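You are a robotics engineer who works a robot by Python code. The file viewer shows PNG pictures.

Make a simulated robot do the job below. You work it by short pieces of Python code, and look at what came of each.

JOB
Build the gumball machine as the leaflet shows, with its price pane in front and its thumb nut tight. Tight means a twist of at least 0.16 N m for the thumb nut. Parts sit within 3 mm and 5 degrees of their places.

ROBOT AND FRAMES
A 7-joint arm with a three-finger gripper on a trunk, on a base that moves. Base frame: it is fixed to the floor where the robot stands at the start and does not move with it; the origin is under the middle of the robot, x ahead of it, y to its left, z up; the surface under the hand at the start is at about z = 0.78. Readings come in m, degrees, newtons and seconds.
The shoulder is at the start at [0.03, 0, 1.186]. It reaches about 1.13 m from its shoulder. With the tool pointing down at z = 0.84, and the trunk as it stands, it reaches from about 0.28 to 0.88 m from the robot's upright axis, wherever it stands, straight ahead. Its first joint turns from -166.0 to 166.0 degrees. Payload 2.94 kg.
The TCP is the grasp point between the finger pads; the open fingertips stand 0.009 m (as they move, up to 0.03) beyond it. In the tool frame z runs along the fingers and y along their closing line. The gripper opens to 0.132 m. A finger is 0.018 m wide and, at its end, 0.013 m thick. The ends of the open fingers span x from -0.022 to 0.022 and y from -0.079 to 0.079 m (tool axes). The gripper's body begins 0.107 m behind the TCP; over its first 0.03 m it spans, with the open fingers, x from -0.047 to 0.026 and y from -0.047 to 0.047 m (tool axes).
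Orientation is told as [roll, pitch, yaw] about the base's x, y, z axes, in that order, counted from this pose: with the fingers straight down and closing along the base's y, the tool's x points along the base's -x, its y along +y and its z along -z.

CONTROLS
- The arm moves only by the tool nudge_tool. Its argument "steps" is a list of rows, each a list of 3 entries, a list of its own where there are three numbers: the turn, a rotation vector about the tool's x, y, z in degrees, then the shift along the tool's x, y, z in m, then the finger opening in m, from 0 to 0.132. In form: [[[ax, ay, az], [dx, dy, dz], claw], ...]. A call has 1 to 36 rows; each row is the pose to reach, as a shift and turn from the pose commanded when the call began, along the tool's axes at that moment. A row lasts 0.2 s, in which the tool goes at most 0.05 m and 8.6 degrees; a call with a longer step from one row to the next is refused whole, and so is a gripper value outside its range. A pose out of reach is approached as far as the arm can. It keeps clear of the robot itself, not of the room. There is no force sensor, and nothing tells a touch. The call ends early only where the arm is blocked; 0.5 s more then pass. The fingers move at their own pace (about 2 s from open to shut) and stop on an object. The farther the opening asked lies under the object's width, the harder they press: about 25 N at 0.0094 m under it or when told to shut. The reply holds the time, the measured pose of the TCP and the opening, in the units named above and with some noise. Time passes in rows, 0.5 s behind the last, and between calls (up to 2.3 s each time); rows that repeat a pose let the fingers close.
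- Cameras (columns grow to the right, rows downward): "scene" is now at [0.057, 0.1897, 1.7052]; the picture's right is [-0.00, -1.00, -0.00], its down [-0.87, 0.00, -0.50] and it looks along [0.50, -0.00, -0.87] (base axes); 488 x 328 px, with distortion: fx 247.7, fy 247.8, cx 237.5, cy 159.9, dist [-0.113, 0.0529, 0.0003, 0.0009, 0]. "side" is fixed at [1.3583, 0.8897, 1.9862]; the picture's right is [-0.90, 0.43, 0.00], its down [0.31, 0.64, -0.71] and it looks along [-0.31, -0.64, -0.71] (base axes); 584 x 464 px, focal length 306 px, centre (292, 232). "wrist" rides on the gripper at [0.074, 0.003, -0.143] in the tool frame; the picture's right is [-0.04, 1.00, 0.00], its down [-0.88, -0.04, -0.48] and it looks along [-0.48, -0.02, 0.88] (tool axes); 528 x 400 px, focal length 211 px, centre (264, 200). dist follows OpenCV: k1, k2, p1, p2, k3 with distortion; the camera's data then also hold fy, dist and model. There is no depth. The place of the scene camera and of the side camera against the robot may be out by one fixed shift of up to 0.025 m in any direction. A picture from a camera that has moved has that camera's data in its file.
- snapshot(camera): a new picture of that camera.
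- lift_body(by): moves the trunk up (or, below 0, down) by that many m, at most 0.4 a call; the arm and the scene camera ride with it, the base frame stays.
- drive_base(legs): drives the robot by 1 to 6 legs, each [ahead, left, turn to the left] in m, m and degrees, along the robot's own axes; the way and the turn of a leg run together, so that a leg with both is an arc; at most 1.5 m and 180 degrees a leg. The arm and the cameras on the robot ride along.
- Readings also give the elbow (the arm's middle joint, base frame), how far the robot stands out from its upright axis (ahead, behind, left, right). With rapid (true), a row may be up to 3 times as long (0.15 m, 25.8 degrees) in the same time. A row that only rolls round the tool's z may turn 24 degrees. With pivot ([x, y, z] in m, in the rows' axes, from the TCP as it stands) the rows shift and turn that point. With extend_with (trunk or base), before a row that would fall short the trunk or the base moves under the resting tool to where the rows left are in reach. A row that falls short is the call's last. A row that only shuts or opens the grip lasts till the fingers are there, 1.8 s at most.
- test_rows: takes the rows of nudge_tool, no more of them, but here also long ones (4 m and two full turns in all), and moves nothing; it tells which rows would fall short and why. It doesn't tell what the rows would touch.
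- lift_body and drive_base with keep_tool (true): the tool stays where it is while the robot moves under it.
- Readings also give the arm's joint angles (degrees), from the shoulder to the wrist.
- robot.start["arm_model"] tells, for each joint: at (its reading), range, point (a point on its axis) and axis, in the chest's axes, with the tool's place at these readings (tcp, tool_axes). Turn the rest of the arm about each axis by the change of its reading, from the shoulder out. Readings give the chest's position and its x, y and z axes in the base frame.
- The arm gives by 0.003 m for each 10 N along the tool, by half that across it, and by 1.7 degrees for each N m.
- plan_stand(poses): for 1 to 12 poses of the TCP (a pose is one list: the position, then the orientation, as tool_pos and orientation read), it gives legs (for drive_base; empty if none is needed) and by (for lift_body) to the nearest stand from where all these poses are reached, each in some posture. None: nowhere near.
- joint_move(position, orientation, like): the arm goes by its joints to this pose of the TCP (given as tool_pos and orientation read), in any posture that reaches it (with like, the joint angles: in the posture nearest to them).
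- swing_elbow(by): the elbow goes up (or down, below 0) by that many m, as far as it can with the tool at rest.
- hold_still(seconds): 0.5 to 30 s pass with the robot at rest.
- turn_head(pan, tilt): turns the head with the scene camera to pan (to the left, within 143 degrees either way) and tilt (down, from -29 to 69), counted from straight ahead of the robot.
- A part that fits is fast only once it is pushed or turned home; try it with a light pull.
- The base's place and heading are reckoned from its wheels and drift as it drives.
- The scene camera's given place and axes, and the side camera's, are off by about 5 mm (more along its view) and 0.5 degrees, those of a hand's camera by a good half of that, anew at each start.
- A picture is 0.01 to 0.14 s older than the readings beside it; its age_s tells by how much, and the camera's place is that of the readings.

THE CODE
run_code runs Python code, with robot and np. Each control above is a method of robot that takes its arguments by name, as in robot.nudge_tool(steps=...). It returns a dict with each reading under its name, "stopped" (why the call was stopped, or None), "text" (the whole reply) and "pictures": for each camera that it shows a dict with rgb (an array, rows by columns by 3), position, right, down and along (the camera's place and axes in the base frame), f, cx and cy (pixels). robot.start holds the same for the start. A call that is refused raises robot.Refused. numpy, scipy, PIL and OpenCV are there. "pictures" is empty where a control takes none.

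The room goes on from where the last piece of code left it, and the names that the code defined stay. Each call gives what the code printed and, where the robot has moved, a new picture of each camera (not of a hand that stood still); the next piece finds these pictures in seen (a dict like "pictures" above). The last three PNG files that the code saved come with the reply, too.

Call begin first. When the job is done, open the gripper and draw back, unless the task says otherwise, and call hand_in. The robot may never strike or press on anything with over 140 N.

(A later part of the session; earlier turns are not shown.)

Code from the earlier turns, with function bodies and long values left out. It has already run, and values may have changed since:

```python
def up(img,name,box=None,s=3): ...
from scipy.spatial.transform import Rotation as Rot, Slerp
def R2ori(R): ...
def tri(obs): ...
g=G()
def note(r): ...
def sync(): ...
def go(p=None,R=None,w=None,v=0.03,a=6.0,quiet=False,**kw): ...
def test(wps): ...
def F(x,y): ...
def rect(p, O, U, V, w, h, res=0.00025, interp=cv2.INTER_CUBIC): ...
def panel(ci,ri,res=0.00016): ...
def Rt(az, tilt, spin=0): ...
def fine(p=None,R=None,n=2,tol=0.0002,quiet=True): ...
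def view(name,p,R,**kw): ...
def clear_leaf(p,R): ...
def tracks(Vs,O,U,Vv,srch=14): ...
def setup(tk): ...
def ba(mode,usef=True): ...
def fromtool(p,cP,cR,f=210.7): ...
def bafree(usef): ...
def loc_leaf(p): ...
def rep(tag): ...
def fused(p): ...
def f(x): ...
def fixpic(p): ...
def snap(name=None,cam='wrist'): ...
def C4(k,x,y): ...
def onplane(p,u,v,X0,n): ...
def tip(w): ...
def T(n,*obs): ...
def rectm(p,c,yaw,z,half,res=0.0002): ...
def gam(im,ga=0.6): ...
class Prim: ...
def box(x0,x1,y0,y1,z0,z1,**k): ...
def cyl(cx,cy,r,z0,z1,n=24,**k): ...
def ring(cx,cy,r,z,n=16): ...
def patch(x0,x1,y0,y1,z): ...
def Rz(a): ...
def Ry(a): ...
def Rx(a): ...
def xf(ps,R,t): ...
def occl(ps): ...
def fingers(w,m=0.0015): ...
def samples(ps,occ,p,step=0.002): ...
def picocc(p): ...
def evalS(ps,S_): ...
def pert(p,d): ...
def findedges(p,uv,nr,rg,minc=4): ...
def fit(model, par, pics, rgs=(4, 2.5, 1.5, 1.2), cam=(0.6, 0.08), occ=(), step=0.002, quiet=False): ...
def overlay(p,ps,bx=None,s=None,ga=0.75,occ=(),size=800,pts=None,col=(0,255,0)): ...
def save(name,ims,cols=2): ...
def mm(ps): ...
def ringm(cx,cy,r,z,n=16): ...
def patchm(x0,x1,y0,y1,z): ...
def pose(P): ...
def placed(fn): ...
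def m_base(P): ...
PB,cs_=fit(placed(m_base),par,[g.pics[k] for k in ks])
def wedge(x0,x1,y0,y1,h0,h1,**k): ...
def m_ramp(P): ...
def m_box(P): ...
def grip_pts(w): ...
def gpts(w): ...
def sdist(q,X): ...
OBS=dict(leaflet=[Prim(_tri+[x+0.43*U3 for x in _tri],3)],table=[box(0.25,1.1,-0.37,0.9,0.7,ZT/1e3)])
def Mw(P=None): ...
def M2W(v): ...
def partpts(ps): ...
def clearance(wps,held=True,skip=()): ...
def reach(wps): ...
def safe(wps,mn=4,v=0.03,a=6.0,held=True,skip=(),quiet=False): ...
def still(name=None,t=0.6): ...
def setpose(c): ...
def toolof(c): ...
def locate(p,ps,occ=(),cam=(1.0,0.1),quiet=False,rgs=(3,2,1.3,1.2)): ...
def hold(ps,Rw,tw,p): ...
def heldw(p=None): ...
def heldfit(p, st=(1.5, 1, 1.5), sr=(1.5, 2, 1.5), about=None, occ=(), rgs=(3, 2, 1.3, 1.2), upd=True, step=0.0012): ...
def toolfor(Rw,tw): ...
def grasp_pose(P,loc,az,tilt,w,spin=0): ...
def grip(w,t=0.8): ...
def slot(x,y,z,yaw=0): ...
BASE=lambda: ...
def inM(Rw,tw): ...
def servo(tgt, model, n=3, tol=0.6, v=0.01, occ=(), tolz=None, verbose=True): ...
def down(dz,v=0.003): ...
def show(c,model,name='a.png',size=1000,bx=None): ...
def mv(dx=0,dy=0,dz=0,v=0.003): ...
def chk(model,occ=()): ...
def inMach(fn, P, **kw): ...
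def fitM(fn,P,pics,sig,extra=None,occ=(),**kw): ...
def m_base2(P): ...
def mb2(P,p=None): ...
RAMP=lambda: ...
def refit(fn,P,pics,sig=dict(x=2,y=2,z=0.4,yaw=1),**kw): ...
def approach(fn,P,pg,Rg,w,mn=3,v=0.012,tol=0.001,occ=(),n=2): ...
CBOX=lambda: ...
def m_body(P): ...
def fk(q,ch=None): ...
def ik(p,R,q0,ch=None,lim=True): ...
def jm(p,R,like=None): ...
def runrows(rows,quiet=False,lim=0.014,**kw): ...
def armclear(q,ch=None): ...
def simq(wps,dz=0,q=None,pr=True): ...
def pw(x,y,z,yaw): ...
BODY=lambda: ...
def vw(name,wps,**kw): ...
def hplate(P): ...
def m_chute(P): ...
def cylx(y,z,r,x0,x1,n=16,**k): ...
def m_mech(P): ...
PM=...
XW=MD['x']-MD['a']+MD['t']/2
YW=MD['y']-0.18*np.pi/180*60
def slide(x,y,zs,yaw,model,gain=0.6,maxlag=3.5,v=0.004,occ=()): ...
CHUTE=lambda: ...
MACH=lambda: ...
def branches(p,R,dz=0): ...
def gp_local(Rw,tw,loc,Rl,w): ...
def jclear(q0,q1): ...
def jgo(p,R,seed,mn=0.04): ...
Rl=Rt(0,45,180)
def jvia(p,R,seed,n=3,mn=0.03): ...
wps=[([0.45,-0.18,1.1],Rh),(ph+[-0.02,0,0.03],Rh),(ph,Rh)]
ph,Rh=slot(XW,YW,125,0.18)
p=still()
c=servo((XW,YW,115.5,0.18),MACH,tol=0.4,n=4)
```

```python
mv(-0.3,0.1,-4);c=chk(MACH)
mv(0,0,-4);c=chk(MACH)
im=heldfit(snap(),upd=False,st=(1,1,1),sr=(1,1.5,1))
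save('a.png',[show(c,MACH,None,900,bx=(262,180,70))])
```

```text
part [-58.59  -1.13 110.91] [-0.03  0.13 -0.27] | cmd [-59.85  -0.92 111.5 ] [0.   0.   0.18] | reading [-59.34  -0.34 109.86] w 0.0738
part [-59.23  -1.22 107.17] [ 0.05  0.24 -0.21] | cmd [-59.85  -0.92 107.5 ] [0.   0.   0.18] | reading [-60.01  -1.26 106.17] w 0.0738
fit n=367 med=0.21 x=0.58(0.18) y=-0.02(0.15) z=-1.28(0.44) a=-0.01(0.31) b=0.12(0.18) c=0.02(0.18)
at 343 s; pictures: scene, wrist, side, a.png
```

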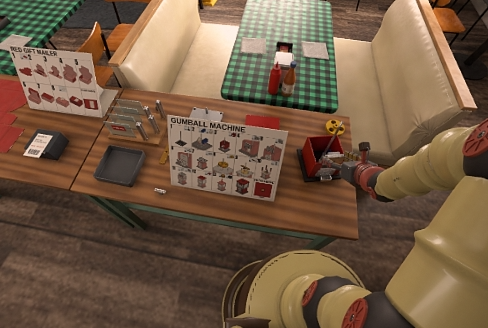

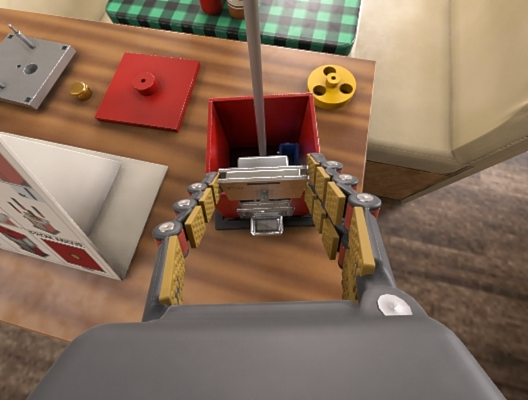

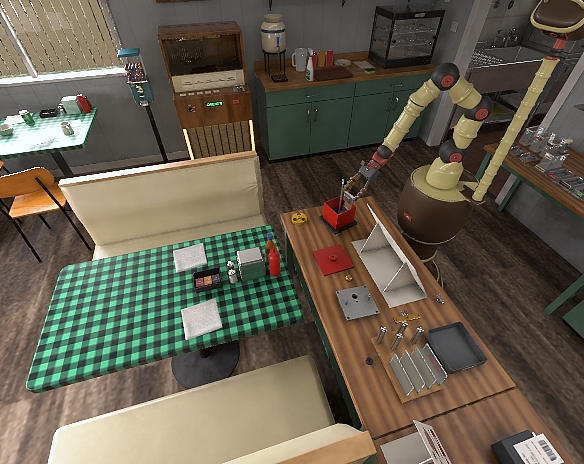

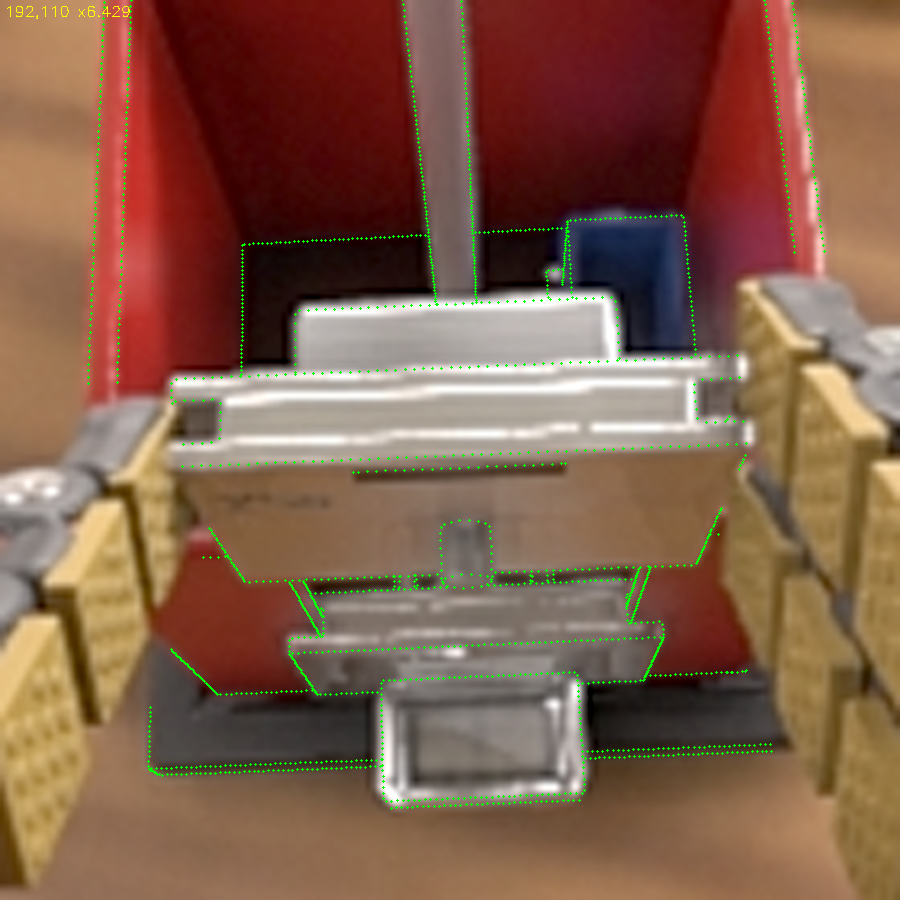

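```python
c=slide(XW+0.2,YW,[99,90,82,77],0.18,MACH,v=0.003,maxlag=2.5)
im=heldfit(snap(),upd=False,st=(1,1,1),sr=(1,1.5,1))
save('a.png',[show(c,MACH,None,900,bx=(262,180,70))])
```

```text
part [-59.15  -1.42  98.85] [ 0.07  0.19 -0.27] | cmd [-59.92  -0.81  99.  ] [0.   0.   0.18] | reading [-59.98  -0.13  98.12] w 0.0738
part [-59.67  -0.6   90.7 ] [ 0.03  0.24 -0.3 ] | cmd [-60.05  -0.57  90.  ] [0.   0.   0.18] | reading [-60.14   0.04  90.23] w 0.0738
part [-59.64  -1.44  82.95] [ 0.06  0.18 -0.25] | cmd [-59.85  -0.83  82.  ] [0.   0.   0.18] | reading [-60.14  -1.52  82.09] w 0.0738
part [-59.53  -1.33  77.93] [ 0.04  0.2  -0.29] | cmd [-59.68  -0.58  77.  ] [0.   0.   0.18] | reading [-60.19  -0.73  77.01] w 0.0738
fit n=369 med=0.20 x=0.57(0.18) y=-0.03(0.15) z=-1.27(0.42) a=0.02(0.30) b=0.05(0.18) c=0.02(0.18)
at 350 s; pictures: scene, wrist, side, a.png
```

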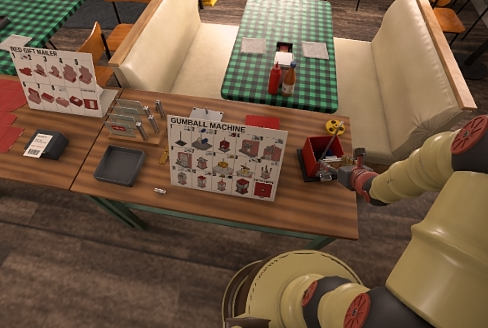

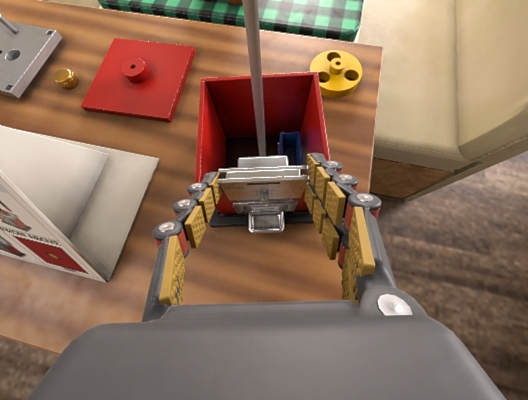

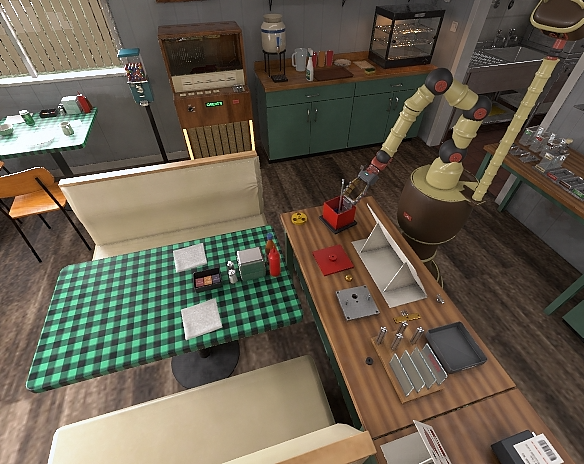

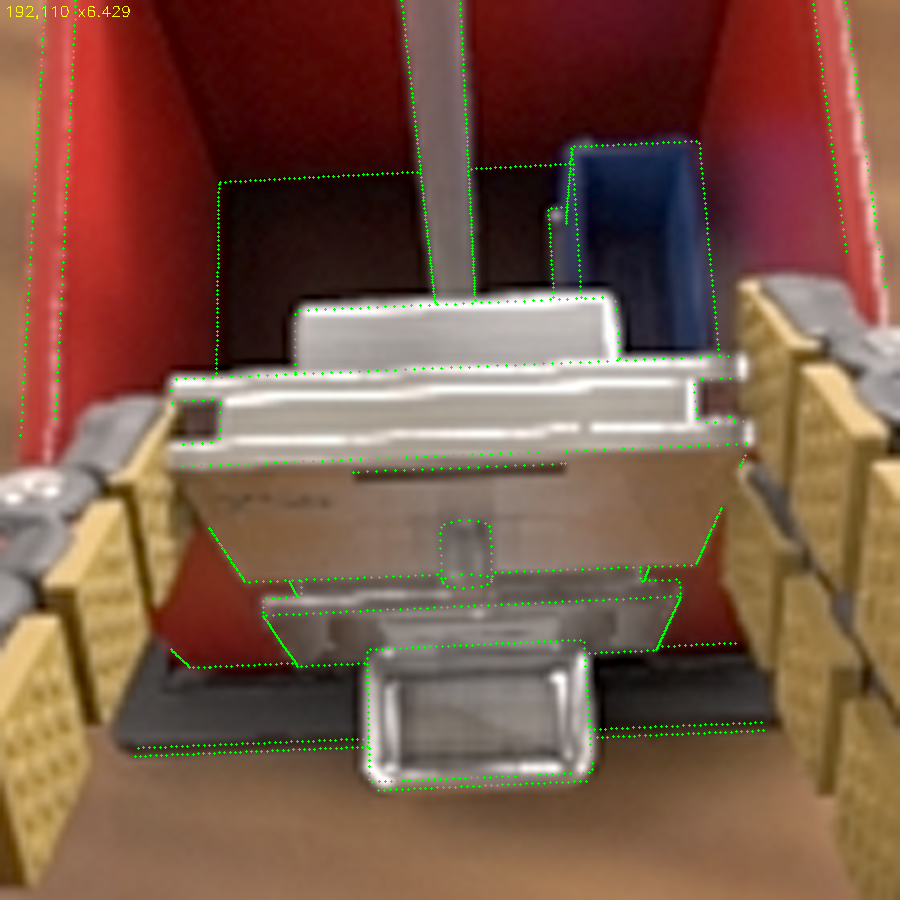

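```python
grip(0.086,0.8);g.held=None
p1=still('n4')
go(g.pc+[-0.02,0,0.03],w=0.11,v=0.01)
p2=still('n5')
MM=dict(PM,x=XW,y=YW,z=58,yaw=0.18,ry=0)
MM,cs_,ps=fitM(m_mech,MM,[p1,p2],dict(x=.5,y=.5,z=2),MACH,cam=(1,0.1))
save('a.png',[overlay(c,ps,size=900,bx=(262,190,90)) for c in cs_])
```

```text
width 0.0853
 pos [ 0.4719 -0.1672  0.9589] ori [-0.1, 44.7, -174.8] w 0.1095 err mm [-1.8  0.2 -1. ] deg [ 0.   0.3 -0.5] q [36.4, -10.4, 54.0, 118.4, 120.7, 33.2, 22.4] stopped: None
fit n=2922 med=0.25 x=-59.74(0.16) y=-0.58(0.09) z=60.91(0.40)
at 354 s; pictures: scene, wrist, side, a.png
```

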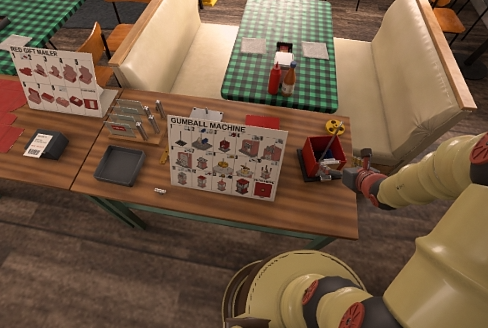

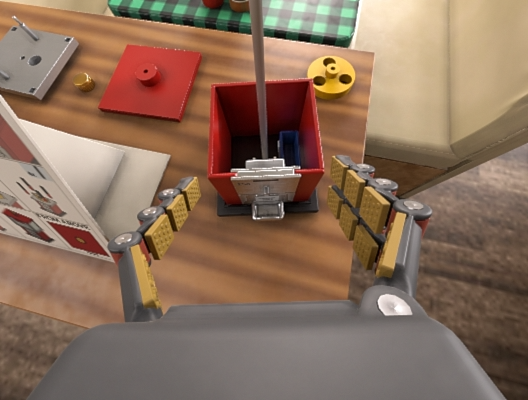

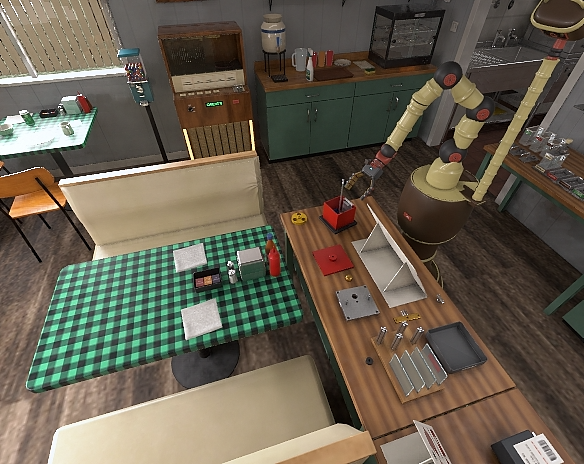

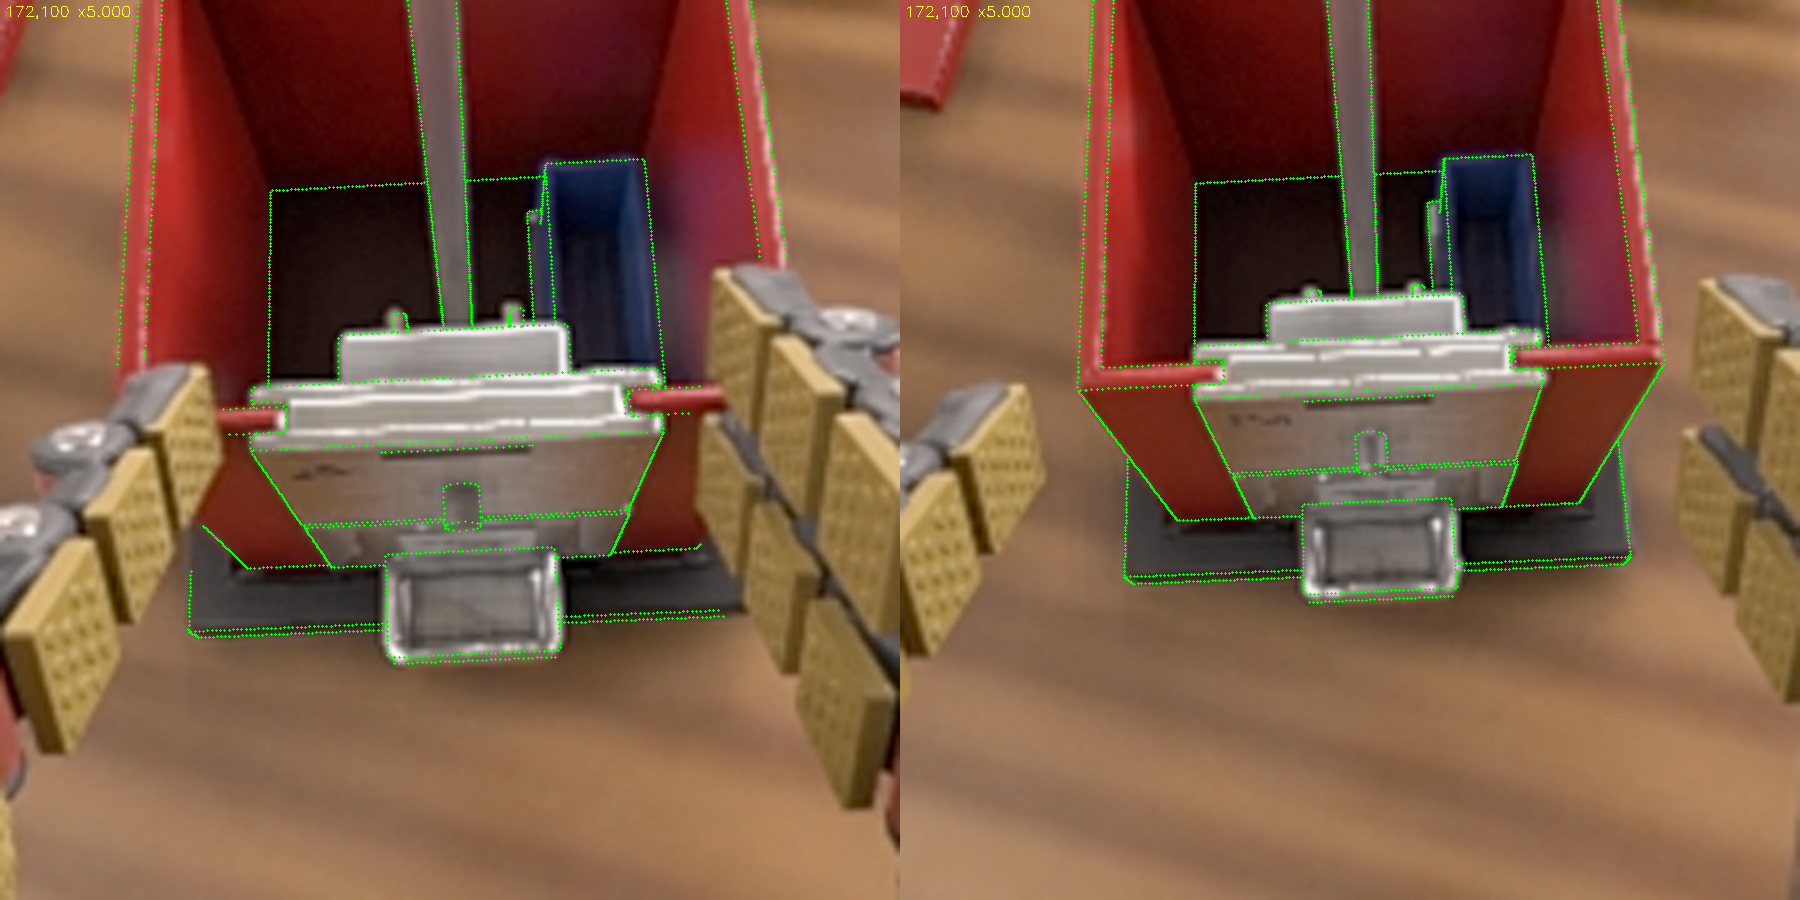

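```python
MM['z']=58.5
MECH=lambda: inMach(m_mech,MM)(MM)
OBS['mech']=MECH()
sync()
p0=M2W((-125,0,110))
wps=[(M2W((-130,0,165)),None),(None,Rt(5.5,45,270)),(None,Rt(5.5,45,359)),(M2W((-120,0,95)),Rt(5.5,48,0))]
simq(wps)
safe(wps)
p3=still('n6')
up(p3['rgb'][::-1,::-1],'a.png',(164,140,364,340),5)
```

```text
[ 40.  -7.  49. 124. 121.  36.  18.] [327. 274.  -0.]
[ 40.  -1.  41. 129. 125.  38. -77.] [327. 274.  -0.]
[  40.    0.   40.  129.  125.   38. -167.] [328. 274.  -0.]
[  40.   -5.   66.  111.  129.   43. -172.] [319. 249.  -0.]
clear {'body': np.float64(28.7), 'mech': np.float64(24.8)} every row is in reach
 pos [ 0.452  -0.1707  0.8883] ori [0.2, -48.1, 5.3] w 0.1095 err mm [ 0.3 -0.3 -1. ] deg [ 0.1 -0.1 -0.1] q [40.5, -29.4, 92.4, 96.5, 115.0, 36.4, -154.6] stopped: None
at 363 s; pictures: scene, wrist, side, a.png
```

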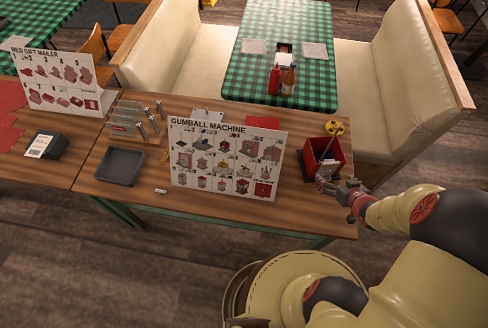

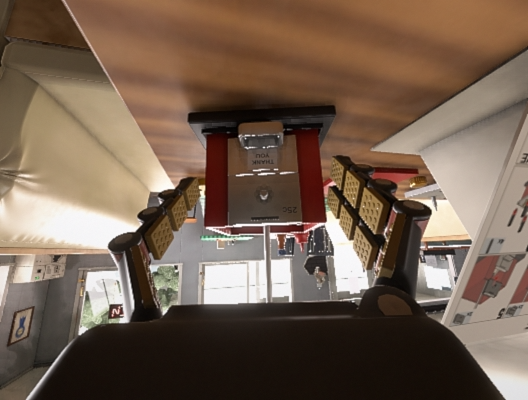

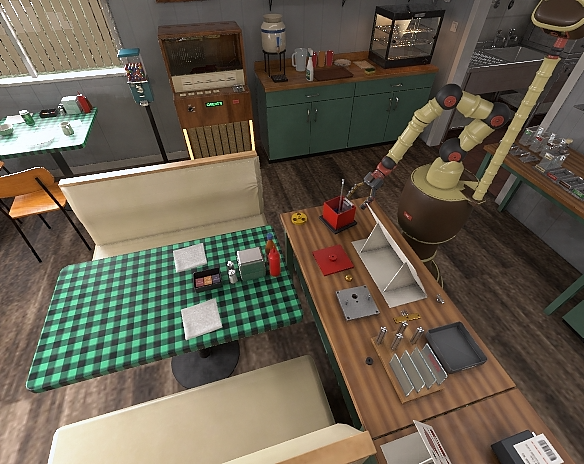

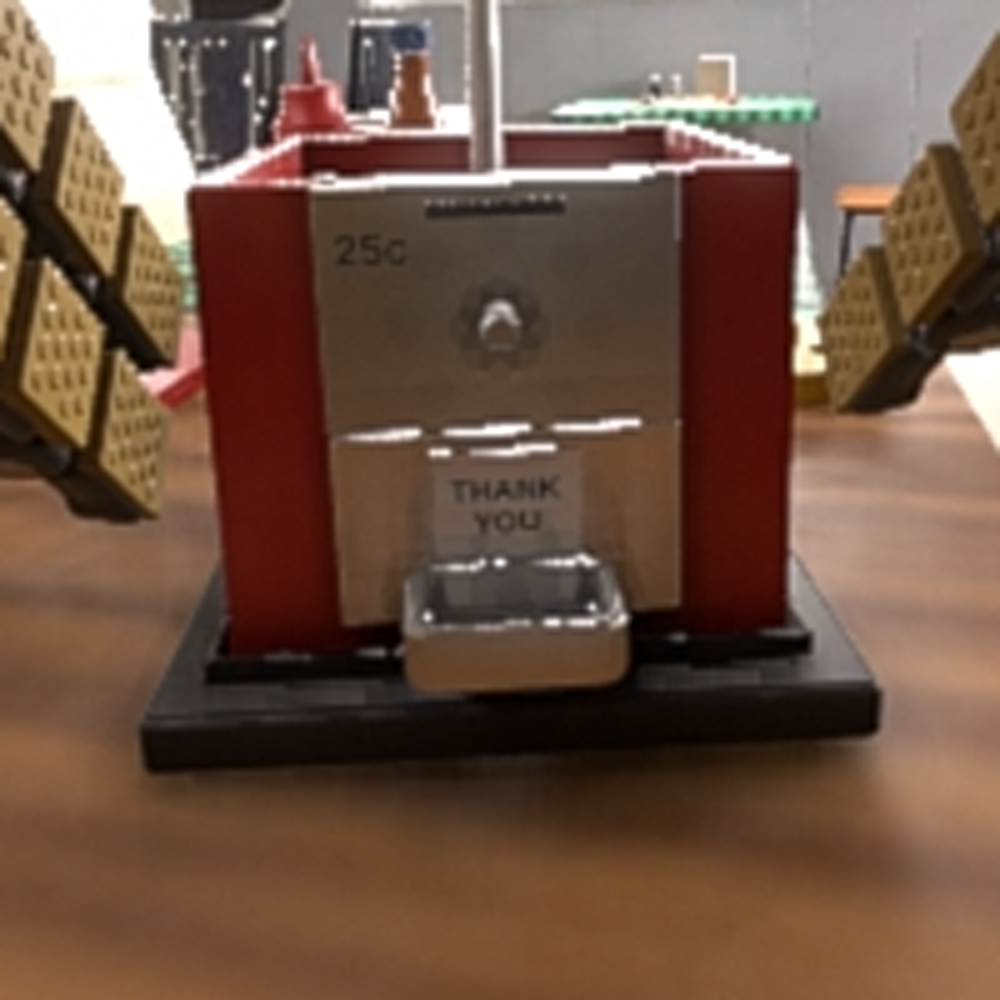

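```python
MM,cs_,ps=fitM(m_mech,MM,[g.pics[k] for k in('n4','n5','n6')],dict(x=.5,y=.5,z=1),MACH,cam=(1,0.1))
save('a.png',[overlay(cs_[2],ps,size=1000,bx=(264,175,85))])
MACH=lambda: BASE()+RAMP()+CBOX()+BODY()+CHUTE()+MECH()
sync()
safe([(M2W((-135,0,165)),Rt(5.5,45,0)),([0.46,-0.2,1.2],Rt(5.5,45,0))],v=0.04)
jvia([0.45,-0.1,1.22],Rt(0,0),(0,60,-10),n=3)
```

```text
fit n=4279 med=0.26 x=-59.37(0.11) y=-0.46(0.08) z=59.52(0.13)
clear {'mech': np.float64(26.4)} every row is in reach
 pos [ 0.4606 -0.1989  1.2009] ori [0.2, -45.2, 5.5] w 0.1095 err mm [0.6 1.1 0.9] deg [ 0.2 -0.2  0.1] q [42.2, -26.7, 34.1, 119.9, 62.8, 36.4, -95.2] stopped: None
jvia [ 13. -15.  30.  99.  -0.  67. -13.] 0.0 {'rod': 88} 1.167
jm pos [ 0.4692 -0.1267  1.2037] ori [11.7, -32.6, 5.5] w 0.1095 err mm [ 1.2  0.5 -0. ] deg [-0.2 -0.1  0.2] q [33.0, -20.8, 26.9, 115.9, 41.7, 47.1, -68.1] stopped: None
jm pos [ 0.4573 -0.0931  1.1946] ori [11.5, -14.6, 5.3] w 0.1095 err mm [-0.   0.5  0.4] deg [-0.4  0.1 -0.1] q [22.9, -15.7, 23.1, 110.6, 20.7, 56.3, -40.6] stopped: None
jm pos [ 0.4495 -0.0995  1.2197] ori [0.0, -0.1, 0.1] w 0.1095 err mm [-0.5  0.5 -0.3] deg [ 0.  -0.1  0.1] q [13.6, -11.5, 19.4, 103.5, 0.1, 68.4, -13.7] stopped: None
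at 370 s; pictures: scene, wrist, side, a.png
```

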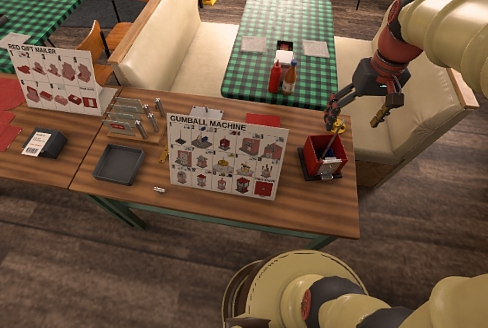

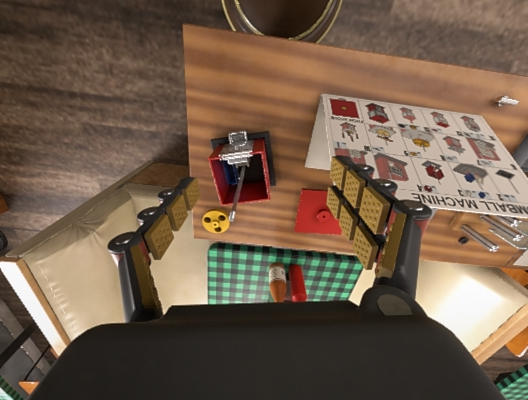

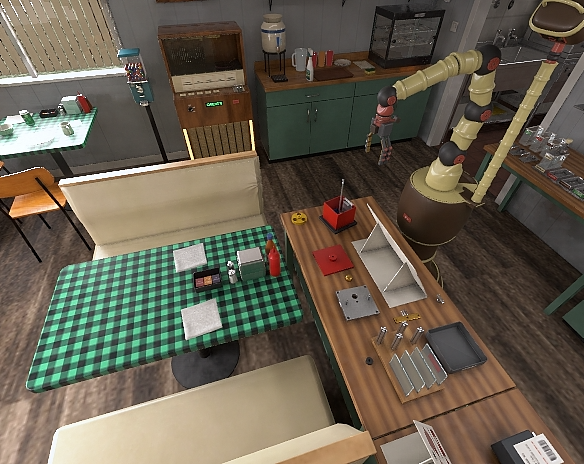

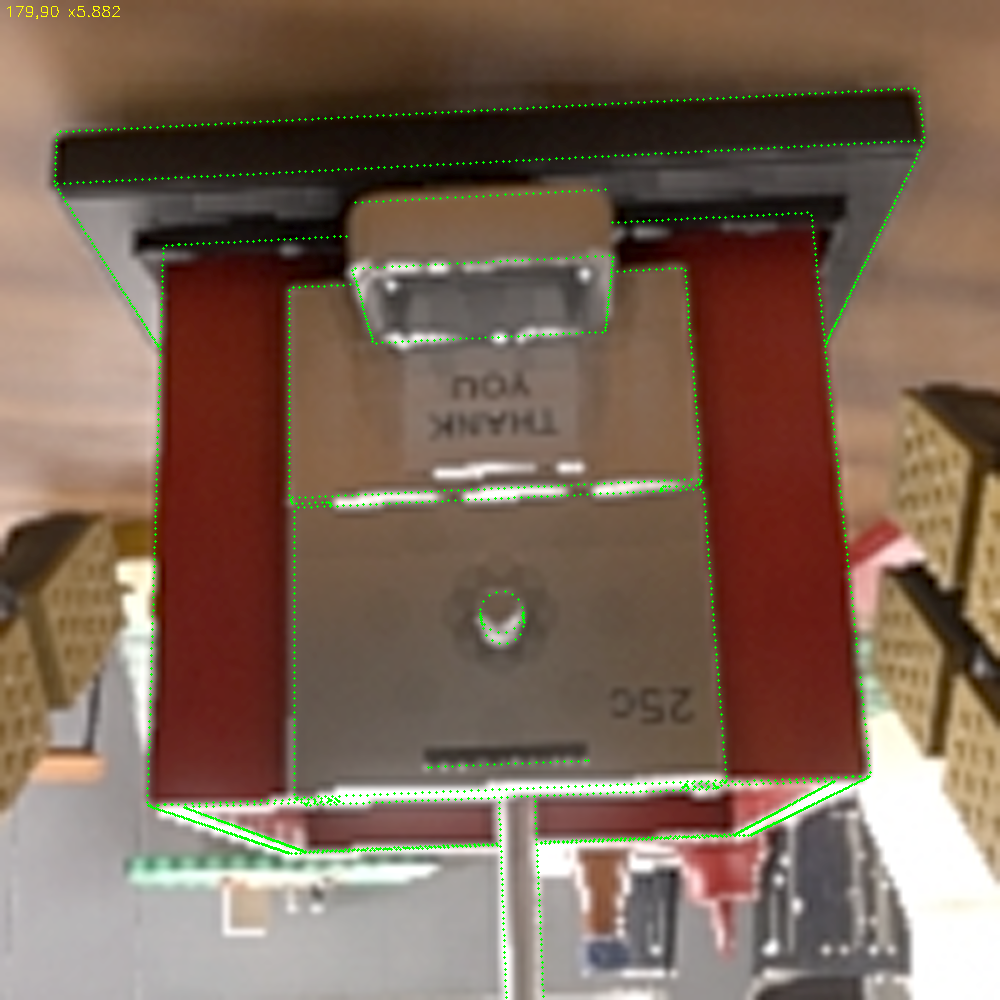

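```python
r=note(robot.drive_base(legs=[[0.03,0.35,0],[0.055,0,0]]));print(r['text']);sync()
```

```text
time: 373.8
tool_pos: [0.5319, 0.2627, 1.2202]
orientation: [-0.1, -0.1, 1.1]
width: 0.1095
joint angles: [13.5, -11.6, 19.4, 103.5, 0.1, 68.5, -13.7]
elbow: [0.1375, 0.3486, 1.6018]
trunk travel left (down, up): [-0.231, 0.309]
robot x, y, heading: [0.0802, 0.3562, 1.0]
stands out: [0.501, 0.301, 0.271, 0.27]
chest position: [0.0865, 0.3548, 1.1665]
chest axes: [[0.9998, 0.018, -0.0025], [-0.018, 0.9998, -0.0005], [0.0025, 0.0005, 1.0]]
head pan, tilt: [0.0, 59.8]
at 374 s; pictures: scene, wrist, side
```

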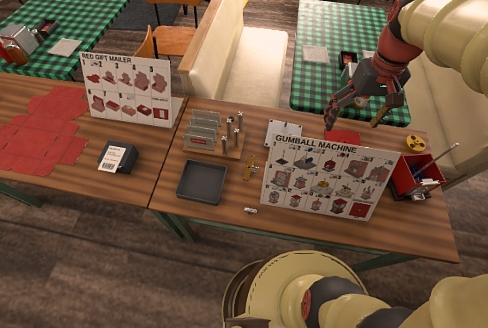

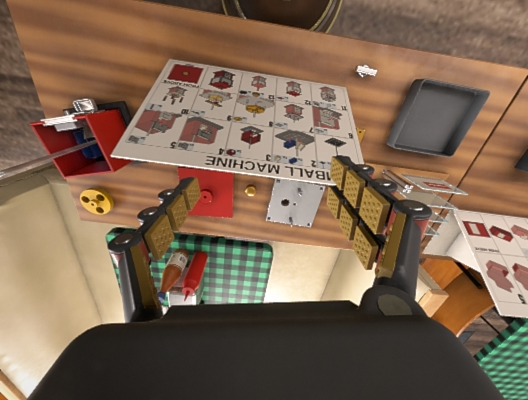

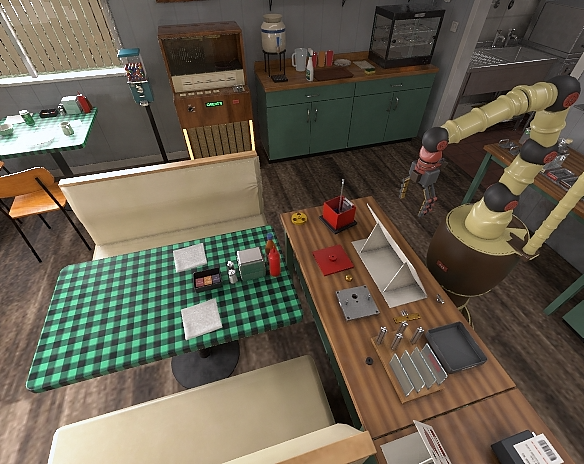

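```python
_fk0=fk
def fk(q,ch=None):
    ch=np.array(g.last['chest position']) if ch is None else ch
    H=Rz(g.last['robot x, y, heading'][2]);p,R,pts=_fk0(q,np.zeros(3));return H@p+ch,H@R,pts@H.T+ch
def azq(p):
    ch=g.last['chest position'];return -np.degrees(np.arctan2(p[1]-ch[1],p[0]-ch[0]))+g.last['robot x, y, heading'][2]
def jvia(p,R,seed,n=3,mn=0.03):
    q0=np.array(g.last['joint angles']);s=q0.copy();s[4:]=seed;s[0]=azq(p)
    q,e=ik(np.array(p,float),R,s);c,z=jclear(q0,q);print('jvia',q.round(0),round(e,2),c,z)
    assert e<1 and (not c or min(c.values())>mn*1000)
    for i in range(1,n):
        qi=q0+(q-q0)*i/n;pi,Ri,_=fk(qi);jm(pi,Ri,qi)
    jm(p,R,q)
def branches(p,R,dz=0):
    ch=np.array(g.last['chest position'])+[0,0,dz];az=azq(p);out=[]
    for q5 in(-120,-40,40,120):
        for q6 in(-50,50):
            for q7 in(-130,0,130):
                q,e=ik(np.array(p),R,[az,10,40,95,q5,q6,q7],ch)
                if e<0.5 and not any(np.abs(q[4:]-o[4:]).max()<40 for o in out): out.append(q)
    for q in out: print('  ',q.round(0),armclear(q,ch))
    return out
vw('z0',[([0.42,-0.05,1.2],Rt(-15,0)),([0.42,-0.14,0.97],Rt(-15,0),0.132)],v=0.04)
vw('z1',[([0.43,-0.19,0.90],Rt(5,15))])
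def machW(P,p=None):
    old=dict(PB);PB.update({k:P[k] for k in('x','y','z','yaw')});ps=MACH();PB.update(old);return ps
PBold=dict(PB)
Pn,cs_=fit(machW,{k:(PB[k],s) for k,s in dict(x=8,y=8,z=1,yaw=1).items()},[g.pics['z0'],g.pics['z1']],rgs=(8,6,4,2.5,1.5,1.2),step=0.003)
save('a.png',[overlay(c,machW(Pn),size=800) for c in cs_])
```

```text
z0 [59.2, 17.8, 29.3, 88.1, 0.1, 44.8, -43.2]
z1 [66.6, 24.3, 34.0, 82.2, 24.2, 36.9, -89.8]
fit n=1834 med=0.24 x=573.42(0.47) y=-155.16(0.51) z=793.39(0.43) yaw=5.56(0.09)
at 381 s; pictures: scene, wrist, side, a.png
```

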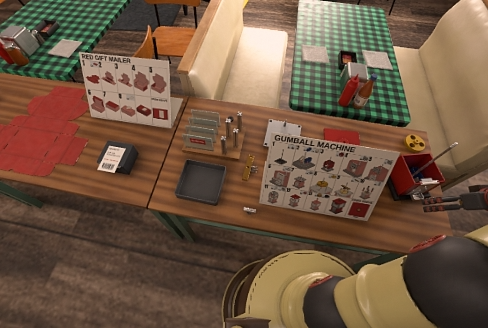

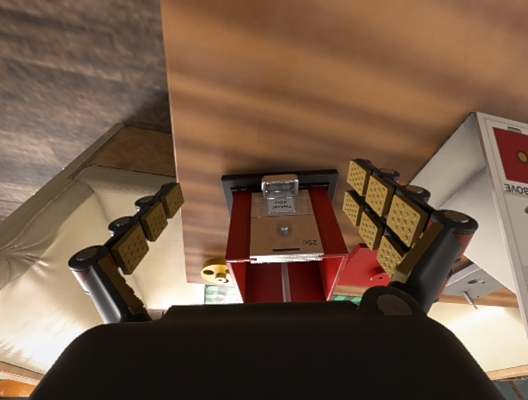

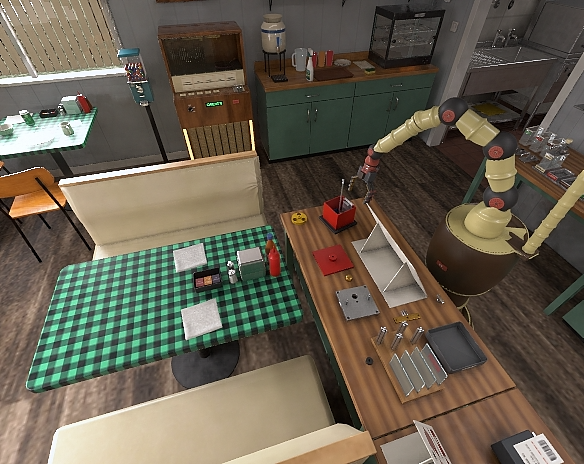

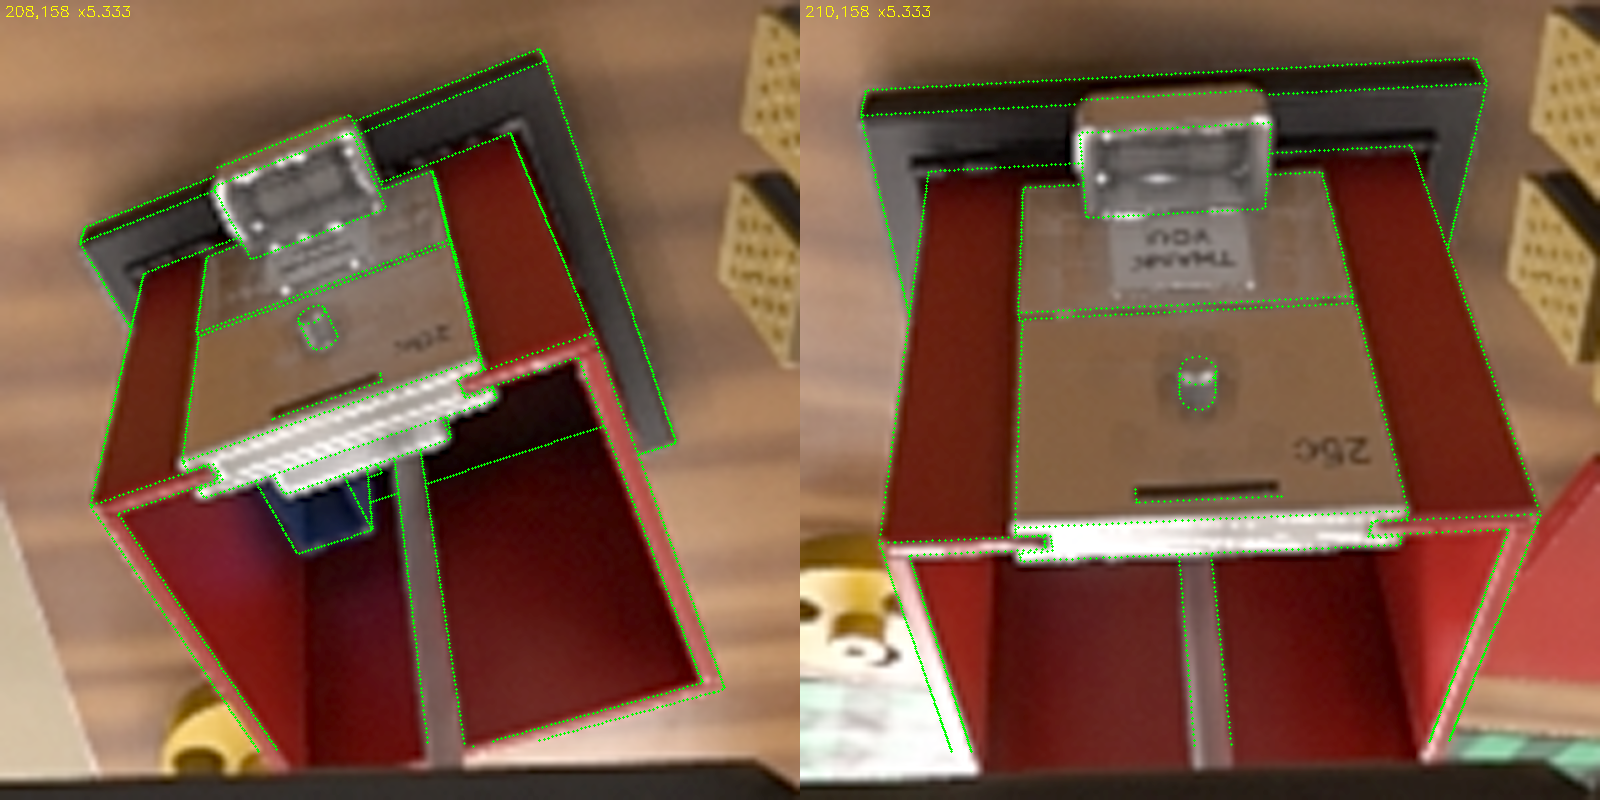

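```python
Ro,to=pose(PBold);PB.update({k:Pn[k] for k in('x','y','z','yaw')});Rn,tn=pose(PB);dR=Rn@Ro.T;dt=tn-dR@to;dt[2]=0
def shiftpic(p):
    p['position']=dR@p['position']+dt;p['tp']=dR@p['tp']+dt;p['tR']=dR@p['tR']
    for k in('right','down','along'): p[k]=dR@p[k]
for k,p in g.pics.items():
    if k not in('z0','z1'): shiftpic(p)
OBS['leaflet']=xf(OBS['leaflet'],dR,dt)
def reobs():
    OBS['rod']=xf(mm([cyl(0,0,4,0,283,8)]),*Mw());OBS['base']=xf(mm([box(-79,79,-79,79,-12,2.5),box(-68,68,-68,68,0,7)]),*Mw())
    OBS['body']=BODY();OBS['chute']=CHUTE();OBS['mech']=MECH()
    for k in('ramp','cbox'): OBS.pop(k,None)
reobs()
OBS['tray']=[box(0.44,0.66,0.6,0.82,0.78,0.825)]
sync()
vw('a0',[([0.39,-0.15,0.97],Rt(0,0)),([0.37,0.1,0.97],Rt(-5,0),0.06),([0.39,0.45,0.95],Rt(-7,0)),([0.42,0.505,0.86],Rt(-7,0))],v=0.04)
vw('a1',[([0.425,0.50,0.85],Rt(-7,35))])
vw('a2',[([0.43,0.52,0.86],Rt(-80,20))])
save('a.png',[overlay(g.pics[k],[],bx=(264,150,45),ga=1,size=600) for k in('a0','a1','a2')],3)
```

```text
a0 [-25.0, -1.3, 47.5, 117.6, -0.2, 16.1, 33.3]
a1 [-44.5, -45.1, 96.3, 108.1, -94.6, 27.1, 142.0]
a2 [-39.2, -10.7, 74.6, 91.1, -28.6, 38.7, 145.0]
at 394 s; pictures: scene, wrist, side, a.png
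```

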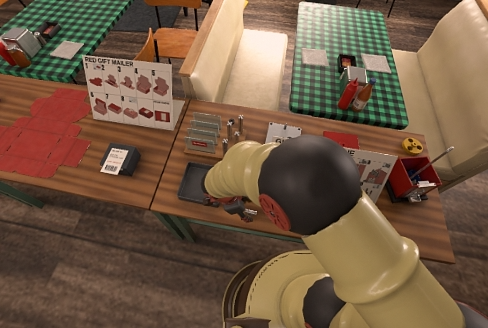

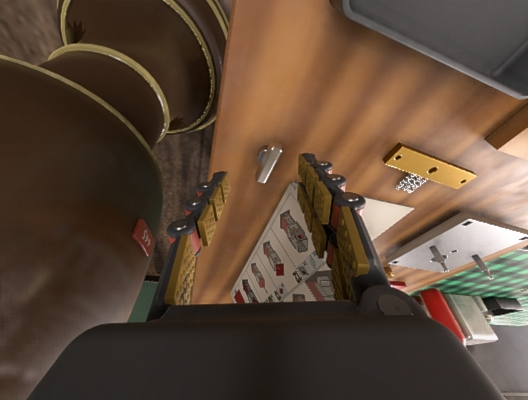

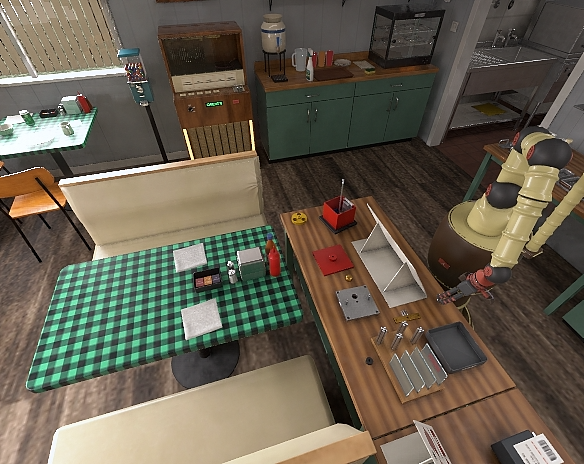

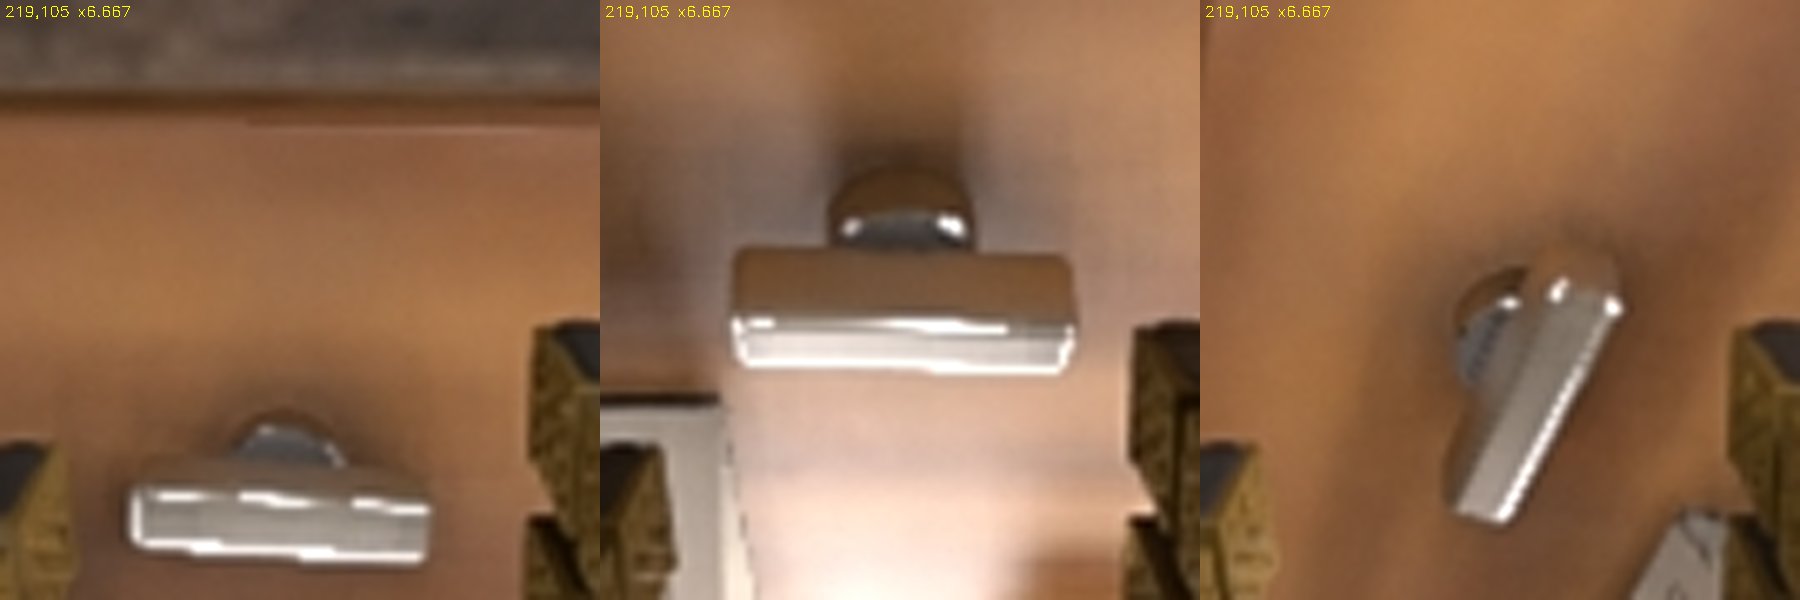

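```python
def m_handle(P): return [cyl(0,0,P['r'],0,P['h0']),box(-P['t'],P['t'],-P['l'],P['l'],P['h0'],P['h1'])]
def OV(k,x,y,x0=219,y0=105,s=6.667): return (g.pics[k],x0+x/s,y0+y/s)
A_=tri([OV('a0',133,548),OV('a1',140,370),OV('a2',305,523)]);B_=tri([OV('a0',428,562),OV('a1',465,376),OV('a2',422,305)]);print(A_,B_)
yw=np.degrees(np.arctan2(*(B_[0]-A_[0])[1::-1]))-90;cc=(A_[0]+B_[0])/2-0.005*Rz(yw)[:,0];print(yw,cc)
par=dict(x=(cc[0]*1e3,2),y=(cc[1]*1e3,2),z=(781.3,.4),yaw=(yw,2),r=(10,1),h0=(9,2),h1=(cc[2]*1e3-781.3,2),t=(5,1),l=(23,1))
ks=['a0','a1','a2','s3','k0','x0']
PH,cs_=fit(placed(m_handle),par,[g.pics[k] for k in ks],step=0.001,rgs=(3,2,1.5,1.2))
save('a.png',[overlay(c,placed(m_handle)(PH),size=600,ga=1) for c in cs_],3)
# level push: tool z along machine +x, closing line vertical
for sg in(1,-1):
    Rm_=Mw()[0];Rp=np.c_[sg*Rm_[:,1],sg*Rm_[:,2],Rm_[:,0]];pp=M2W((-66-10-30,-0.5,82));print(sg,pp,R2ori(Rp));branches(pp,Rp)
```

```text
(array([0.4369, 0.4766, 0.8047]), [[0.4, -0.2], [-0.1, -0.3], [0.3, 0.5]]) (array([0.4472, 0.5215, 0.8049]), [[-0.0, 0.0], [0.1, -0.1], [-0.0, 0.1]])
-12.800064557799956 [0.4372 0.5002 0.8048]
fit n=1467 med=0.20 x=437.95(0.35) y=499.48(0.30) z=781.22(0.34) yaw=-13.29(0.16) r=10.82(0.09) h0=10.26(0.22) h1=22.98(0.22) t=5.28(0.04) l=23.07(0.09)
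1 [ 0.468  -0.1659  0.8754] [ 90.       0.     -84.4417]
   [ 82.  58.  32.  76. -87. -89. 104.] (374, 238)
   [ 82.  52.  45.  66.  93.  89. -73.] (374, 234)
-1 [ 0.468  -0.1659  0.8754] [-90.       0.      95.5583]
   [ 82.  57.  35.  73. -87. -89. -75.] (374, 237)
   [ 82.  54.  41.  69.  93.  89. 106.] (374, 236)
at 394 s; pictures: a.png
```

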